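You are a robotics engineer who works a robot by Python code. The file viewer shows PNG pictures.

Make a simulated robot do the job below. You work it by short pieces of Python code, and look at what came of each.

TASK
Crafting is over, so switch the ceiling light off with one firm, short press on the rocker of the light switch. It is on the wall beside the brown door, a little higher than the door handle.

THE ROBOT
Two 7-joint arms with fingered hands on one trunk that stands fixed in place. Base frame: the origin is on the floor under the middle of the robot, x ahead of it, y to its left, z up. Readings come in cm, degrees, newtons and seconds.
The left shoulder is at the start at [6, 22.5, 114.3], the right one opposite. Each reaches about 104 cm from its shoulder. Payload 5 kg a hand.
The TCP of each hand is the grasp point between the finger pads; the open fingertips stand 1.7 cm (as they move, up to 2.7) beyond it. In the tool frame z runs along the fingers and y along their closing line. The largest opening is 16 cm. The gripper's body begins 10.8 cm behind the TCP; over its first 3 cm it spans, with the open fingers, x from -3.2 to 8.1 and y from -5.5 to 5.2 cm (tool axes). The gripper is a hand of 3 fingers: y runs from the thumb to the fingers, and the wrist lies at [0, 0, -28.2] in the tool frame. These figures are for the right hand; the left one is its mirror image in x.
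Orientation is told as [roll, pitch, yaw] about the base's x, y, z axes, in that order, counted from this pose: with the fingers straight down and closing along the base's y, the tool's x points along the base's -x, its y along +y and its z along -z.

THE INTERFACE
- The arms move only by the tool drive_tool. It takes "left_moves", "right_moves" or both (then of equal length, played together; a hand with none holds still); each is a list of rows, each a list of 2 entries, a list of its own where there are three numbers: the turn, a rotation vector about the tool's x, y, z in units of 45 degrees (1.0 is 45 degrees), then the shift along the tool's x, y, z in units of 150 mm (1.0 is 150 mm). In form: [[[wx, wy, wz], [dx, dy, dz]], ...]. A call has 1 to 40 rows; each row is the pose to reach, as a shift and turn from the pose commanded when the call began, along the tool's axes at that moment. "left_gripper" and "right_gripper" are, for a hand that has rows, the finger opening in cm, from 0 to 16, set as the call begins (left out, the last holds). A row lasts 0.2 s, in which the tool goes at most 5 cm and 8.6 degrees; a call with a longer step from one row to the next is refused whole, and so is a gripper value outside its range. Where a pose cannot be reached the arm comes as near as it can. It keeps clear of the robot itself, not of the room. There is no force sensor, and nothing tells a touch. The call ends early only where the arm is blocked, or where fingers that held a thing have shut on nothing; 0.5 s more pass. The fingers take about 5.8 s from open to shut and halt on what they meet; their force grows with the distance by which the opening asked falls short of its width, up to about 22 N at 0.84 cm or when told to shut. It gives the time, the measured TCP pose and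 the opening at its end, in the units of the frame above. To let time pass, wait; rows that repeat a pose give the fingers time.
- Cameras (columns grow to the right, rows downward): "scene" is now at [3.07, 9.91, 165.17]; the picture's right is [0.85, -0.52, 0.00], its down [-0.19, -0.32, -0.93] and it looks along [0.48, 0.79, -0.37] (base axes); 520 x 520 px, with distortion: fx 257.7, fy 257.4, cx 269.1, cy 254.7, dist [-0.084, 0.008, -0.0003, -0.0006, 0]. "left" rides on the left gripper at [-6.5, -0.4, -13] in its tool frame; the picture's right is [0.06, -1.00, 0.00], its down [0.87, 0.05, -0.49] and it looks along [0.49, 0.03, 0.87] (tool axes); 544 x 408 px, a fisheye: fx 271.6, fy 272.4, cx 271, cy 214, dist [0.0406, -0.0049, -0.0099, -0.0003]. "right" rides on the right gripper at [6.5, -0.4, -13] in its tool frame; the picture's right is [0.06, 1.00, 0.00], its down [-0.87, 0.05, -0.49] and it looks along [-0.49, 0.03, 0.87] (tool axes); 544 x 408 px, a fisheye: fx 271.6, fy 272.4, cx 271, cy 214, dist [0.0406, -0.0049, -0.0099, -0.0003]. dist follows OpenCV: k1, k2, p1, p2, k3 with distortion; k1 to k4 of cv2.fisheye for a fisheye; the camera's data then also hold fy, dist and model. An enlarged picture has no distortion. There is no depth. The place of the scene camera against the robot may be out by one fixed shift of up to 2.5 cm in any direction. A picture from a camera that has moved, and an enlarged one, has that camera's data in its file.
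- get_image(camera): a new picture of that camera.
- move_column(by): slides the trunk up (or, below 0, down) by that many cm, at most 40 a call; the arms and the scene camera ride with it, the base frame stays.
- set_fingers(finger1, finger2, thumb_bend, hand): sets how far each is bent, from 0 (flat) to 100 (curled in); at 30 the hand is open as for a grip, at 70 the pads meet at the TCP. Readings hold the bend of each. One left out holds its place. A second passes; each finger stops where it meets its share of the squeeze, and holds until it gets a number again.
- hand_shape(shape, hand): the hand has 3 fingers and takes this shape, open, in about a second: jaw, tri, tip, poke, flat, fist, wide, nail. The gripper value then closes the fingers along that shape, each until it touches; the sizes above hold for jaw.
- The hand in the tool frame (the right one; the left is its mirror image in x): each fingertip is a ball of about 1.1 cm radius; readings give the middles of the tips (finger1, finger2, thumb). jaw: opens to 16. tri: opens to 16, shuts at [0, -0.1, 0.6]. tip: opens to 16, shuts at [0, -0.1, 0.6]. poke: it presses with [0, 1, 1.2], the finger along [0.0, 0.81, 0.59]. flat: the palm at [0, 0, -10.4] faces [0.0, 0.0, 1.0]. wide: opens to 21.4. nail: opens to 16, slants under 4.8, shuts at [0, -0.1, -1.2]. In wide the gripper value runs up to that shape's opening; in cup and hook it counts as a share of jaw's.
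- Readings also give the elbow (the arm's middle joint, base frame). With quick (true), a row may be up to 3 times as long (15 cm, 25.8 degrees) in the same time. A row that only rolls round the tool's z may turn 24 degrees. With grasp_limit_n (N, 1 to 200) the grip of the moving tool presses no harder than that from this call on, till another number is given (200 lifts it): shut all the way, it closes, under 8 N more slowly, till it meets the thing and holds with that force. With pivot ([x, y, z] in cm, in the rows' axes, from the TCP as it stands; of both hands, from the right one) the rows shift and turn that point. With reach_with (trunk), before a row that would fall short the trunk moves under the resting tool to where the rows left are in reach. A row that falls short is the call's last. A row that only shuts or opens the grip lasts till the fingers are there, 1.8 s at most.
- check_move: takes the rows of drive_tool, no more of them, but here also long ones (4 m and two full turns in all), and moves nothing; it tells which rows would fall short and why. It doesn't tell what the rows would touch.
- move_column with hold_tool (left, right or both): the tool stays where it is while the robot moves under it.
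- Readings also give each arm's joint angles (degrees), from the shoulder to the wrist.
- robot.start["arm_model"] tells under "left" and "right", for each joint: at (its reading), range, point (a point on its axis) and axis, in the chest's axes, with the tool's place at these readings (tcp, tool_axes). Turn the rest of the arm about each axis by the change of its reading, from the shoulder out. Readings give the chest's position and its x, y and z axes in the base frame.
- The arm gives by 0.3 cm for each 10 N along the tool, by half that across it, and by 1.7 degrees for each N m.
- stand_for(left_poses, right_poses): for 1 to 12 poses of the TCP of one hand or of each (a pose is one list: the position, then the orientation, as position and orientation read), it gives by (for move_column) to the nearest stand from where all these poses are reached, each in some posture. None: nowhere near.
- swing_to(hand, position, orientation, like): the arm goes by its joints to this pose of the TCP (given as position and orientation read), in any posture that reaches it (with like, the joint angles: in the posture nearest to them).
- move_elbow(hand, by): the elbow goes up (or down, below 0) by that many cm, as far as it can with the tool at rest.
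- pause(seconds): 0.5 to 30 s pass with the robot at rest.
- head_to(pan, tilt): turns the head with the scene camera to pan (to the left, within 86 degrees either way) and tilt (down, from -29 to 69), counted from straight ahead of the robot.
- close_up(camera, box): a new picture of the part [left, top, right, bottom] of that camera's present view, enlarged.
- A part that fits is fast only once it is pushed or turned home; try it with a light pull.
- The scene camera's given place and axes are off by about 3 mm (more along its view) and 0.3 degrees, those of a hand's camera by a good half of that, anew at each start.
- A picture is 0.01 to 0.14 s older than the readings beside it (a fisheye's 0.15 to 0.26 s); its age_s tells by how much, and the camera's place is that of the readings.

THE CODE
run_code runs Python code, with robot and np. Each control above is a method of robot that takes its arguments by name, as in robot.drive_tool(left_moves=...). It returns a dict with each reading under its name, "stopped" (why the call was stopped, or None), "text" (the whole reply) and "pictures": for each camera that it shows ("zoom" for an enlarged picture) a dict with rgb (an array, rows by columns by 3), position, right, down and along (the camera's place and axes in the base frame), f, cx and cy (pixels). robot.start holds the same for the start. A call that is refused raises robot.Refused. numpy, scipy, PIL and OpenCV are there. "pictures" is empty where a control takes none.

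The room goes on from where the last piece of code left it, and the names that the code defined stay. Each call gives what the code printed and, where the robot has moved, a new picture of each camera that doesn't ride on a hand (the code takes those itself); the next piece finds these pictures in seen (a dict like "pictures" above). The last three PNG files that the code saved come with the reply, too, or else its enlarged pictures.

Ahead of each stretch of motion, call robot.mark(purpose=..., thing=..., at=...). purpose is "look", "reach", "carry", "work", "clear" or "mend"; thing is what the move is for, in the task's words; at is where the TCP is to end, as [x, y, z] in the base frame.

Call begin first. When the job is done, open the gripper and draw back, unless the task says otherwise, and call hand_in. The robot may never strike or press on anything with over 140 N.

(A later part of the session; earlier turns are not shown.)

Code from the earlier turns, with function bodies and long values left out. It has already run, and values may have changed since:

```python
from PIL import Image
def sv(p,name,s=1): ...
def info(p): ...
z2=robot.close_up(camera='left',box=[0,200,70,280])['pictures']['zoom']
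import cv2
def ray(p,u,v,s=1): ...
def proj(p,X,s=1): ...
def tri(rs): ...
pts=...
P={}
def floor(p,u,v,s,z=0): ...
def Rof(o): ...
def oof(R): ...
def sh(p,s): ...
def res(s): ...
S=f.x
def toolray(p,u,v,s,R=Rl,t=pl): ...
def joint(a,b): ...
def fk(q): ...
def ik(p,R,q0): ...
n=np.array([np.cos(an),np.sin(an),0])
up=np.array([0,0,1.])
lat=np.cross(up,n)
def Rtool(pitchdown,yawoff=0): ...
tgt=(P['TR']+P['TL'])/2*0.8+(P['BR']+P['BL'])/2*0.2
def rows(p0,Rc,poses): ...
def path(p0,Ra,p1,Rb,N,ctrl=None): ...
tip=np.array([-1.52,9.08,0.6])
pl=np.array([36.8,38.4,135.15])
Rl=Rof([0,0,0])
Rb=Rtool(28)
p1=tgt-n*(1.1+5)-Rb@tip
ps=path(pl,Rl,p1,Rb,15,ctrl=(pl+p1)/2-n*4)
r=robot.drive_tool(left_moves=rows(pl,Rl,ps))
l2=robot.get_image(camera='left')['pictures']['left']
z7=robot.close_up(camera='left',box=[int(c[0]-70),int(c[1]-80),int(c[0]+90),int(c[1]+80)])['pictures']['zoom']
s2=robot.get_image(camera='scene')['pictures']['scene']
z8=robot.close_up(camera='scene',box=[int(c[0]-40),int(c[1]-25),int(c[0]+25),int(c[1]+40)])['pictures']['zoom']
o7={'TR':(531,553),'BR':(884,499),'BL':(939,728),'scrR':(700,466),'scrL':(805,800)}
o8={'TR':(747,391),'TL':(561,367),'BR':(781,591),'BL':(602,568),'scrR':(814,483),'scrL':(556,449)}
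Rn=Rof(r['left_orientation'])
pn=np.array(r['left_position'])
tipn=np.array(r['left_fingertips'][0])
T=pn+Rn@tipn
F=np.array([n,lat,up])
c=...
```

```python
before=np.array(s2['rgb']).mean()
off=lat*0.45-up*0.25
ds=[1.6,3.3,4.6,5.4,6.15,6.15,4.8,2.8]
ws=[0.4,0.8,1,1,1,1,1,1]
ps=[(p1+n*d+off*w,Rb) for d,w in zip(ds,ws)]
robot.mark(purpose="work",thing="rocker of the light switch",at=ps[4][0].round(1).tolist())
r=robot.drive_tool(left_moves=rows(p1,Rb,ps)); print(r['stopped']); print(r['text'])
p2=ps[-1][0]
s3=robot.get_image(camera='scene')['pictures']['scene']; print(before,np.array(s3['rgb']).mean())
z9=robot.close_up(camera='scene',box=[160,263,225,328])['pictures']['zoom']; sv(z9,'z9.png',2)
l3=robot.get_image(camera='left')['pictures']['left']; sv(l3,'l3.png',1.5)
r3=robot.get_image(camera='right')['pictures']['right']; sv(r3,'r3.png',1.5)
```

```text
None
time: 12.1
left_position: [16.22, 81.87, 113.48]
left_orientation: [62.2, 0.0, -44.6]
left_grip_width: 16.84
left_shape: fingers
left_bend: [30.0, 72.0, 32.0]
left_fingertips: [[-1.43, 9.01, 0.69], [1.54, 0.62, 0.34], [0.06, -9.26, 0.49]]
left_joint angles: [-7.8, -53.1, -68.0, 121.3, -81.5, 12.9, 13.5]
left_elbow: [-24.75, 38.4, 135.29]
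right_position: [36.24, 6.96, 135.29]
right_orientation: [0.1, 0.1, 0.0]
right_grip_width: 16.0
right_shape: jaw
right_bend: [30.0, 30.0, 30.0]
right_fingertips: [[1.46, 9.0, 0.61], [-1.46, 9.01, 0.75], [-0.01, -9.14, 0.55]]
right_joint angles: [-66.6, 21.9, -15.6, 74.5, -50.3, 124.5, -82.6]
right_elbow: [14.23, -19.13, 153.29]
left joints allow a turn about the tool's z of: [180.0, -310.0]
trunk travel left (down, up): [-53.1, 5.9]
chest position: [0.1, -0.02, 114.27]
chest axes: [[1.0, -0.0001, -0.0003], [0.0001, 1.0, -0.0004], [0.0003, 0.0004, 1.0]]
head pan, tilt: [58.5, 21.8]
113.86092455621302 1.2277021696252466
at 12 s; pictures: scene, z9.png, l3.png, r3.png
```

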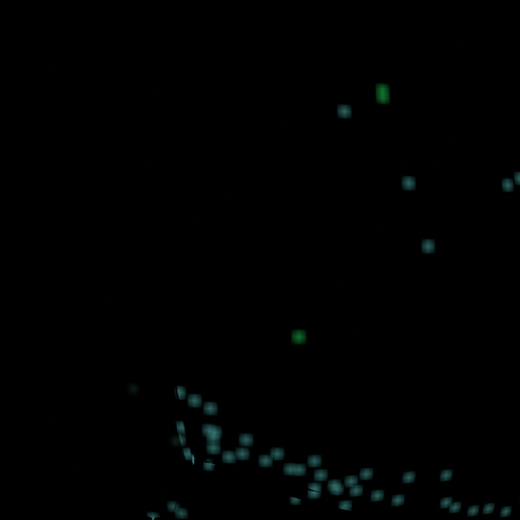

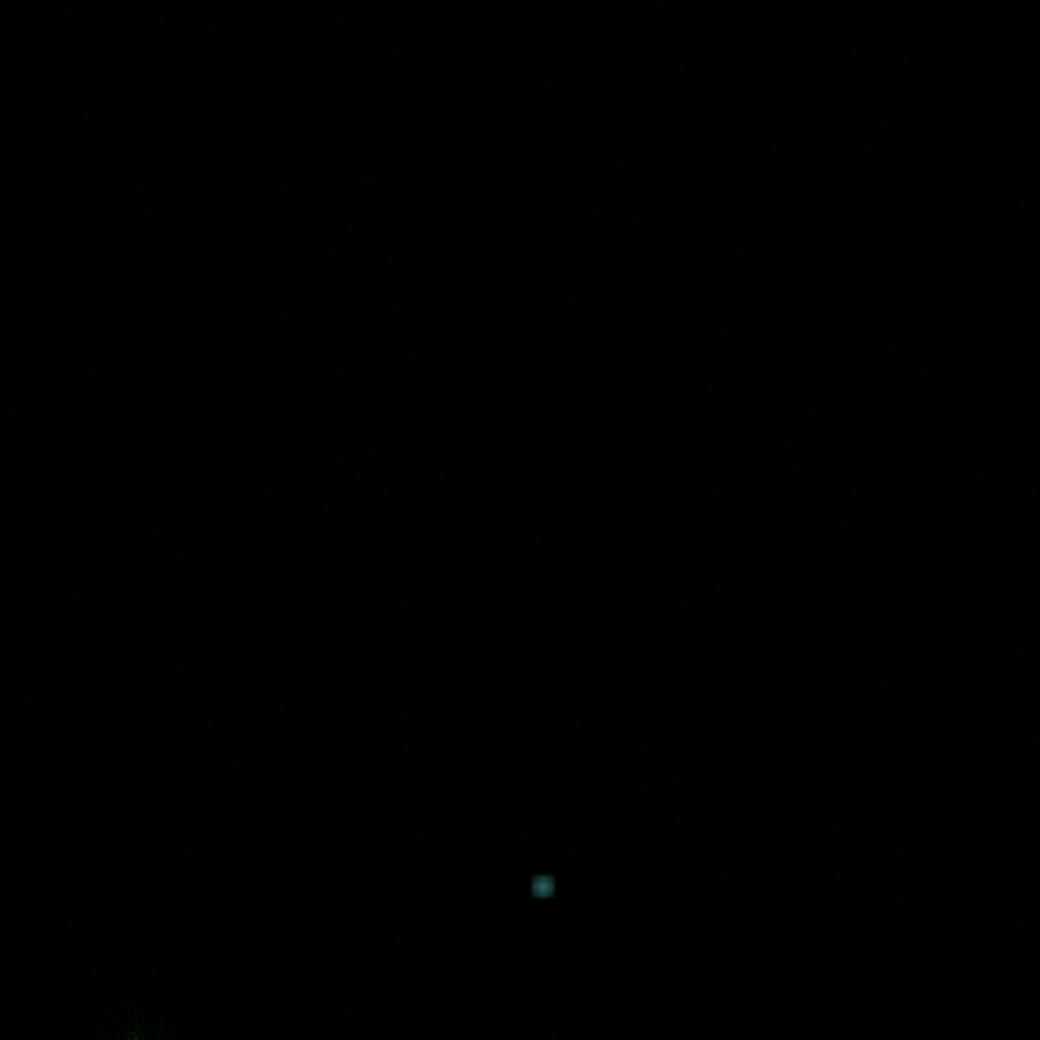

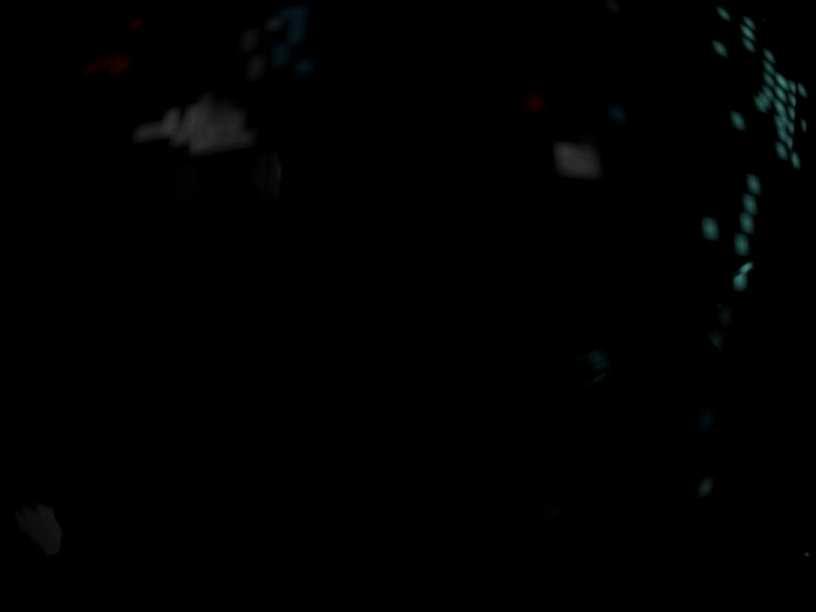

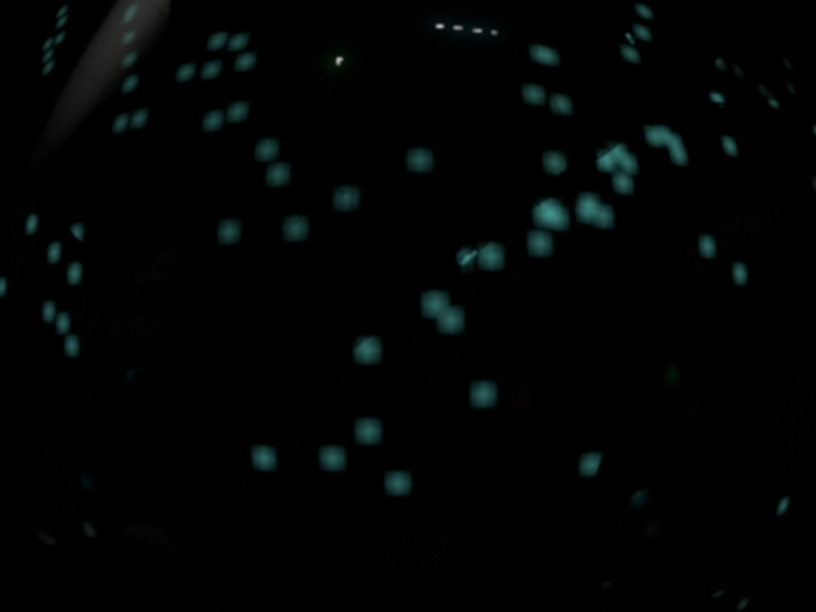

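```python
p3=p2-n*13+up*3; Rc=Rtool(38)
ps=path(p2,Rb,p3,Rc,6)
mv=rows(p2,Rb,ps); ck=robot.check_move(left_moves=mv)['text']; print(ck)
if 'every row is in reach' in ck:
    robot.mark(purpose="clear",thing="light switch",at=p3.round(1).tolist())
    r=robot.drive_tool(left_moves=mv,left_gripper=16); print(r['stopped']); print(r['text'])
    Rn=Rof(r['left_orientation']); print([round(float((np.array(r['left_position'])+Rn@np.array(t))@n),1) for t in r['left_fingertips']])
    s4=robot.get_image(camera='scene')['pictures']['scene']; print(np.array(s4['rgb']).mean())
```

```text
every row is in reach
left fingertips at the last pose, as now bent (base frame): [[12.3, 75.8, 123.2], [6.3, 74.0, 116.8], [3.3, 68.8, 109.0]]
None
time: 13.8
left_position: [6.97, 72.52, 116.46]
left_orientation: [52.1, 0.1, -44.7]
left_grip_width: 16.0
left_shape: jaw
left_bend: [30.0, 30.0, 30.0]
left_fingertips: [[-1.49, 9.12, 0.67], [1.53, 9.01, 0.58], [0.06, -9.26, 0.49]]
left_joint angles: [5.9, -66.1, -49.8, 124.9, -68.2, 44.0, -15.6]
left_elbow: [-29.79, 28.46, 132.11]
right_position: [36.19, 6.92, 135.31]
right_orientation: [0.1, 0.1, 0.0]
right_grip_width: 16.0
right_shape: jaw
right_bend: [30.0, 30.0, 30.0]
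right_fingertips: [[1.46, 9.0, 0.61], [-1.46, 9.01, 0.75], [-0.01, -9.14, 0.55]]
right_joint angles: [-66.5, 21.8, -15.6, 74.7, -50.2, 124.3, -82.5]
right_elbow: [14.27, -19.49, 153.84]
left joints allow a turn about the tool's z of: [160.0, -300.0]
trunk travel left (down, up): [-53.1, 5.9]
chest position: [-0.06, -0.08, 114.32]
chest axes: [[1.0, 0.0, 0.0001], [0.0, 1.0, -0.0001], [-0.0001, 0.0001, 1.0]]
head pan, tilt: [58.5, 21.8]
[62.6, 62.4, 51.1]
1.292689842209073
at 14 s; pictures: scene
```

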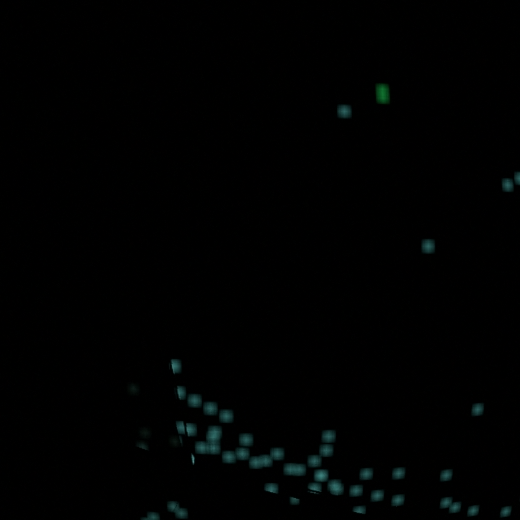

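Request:
hand_in()

```text
Handed in.
```

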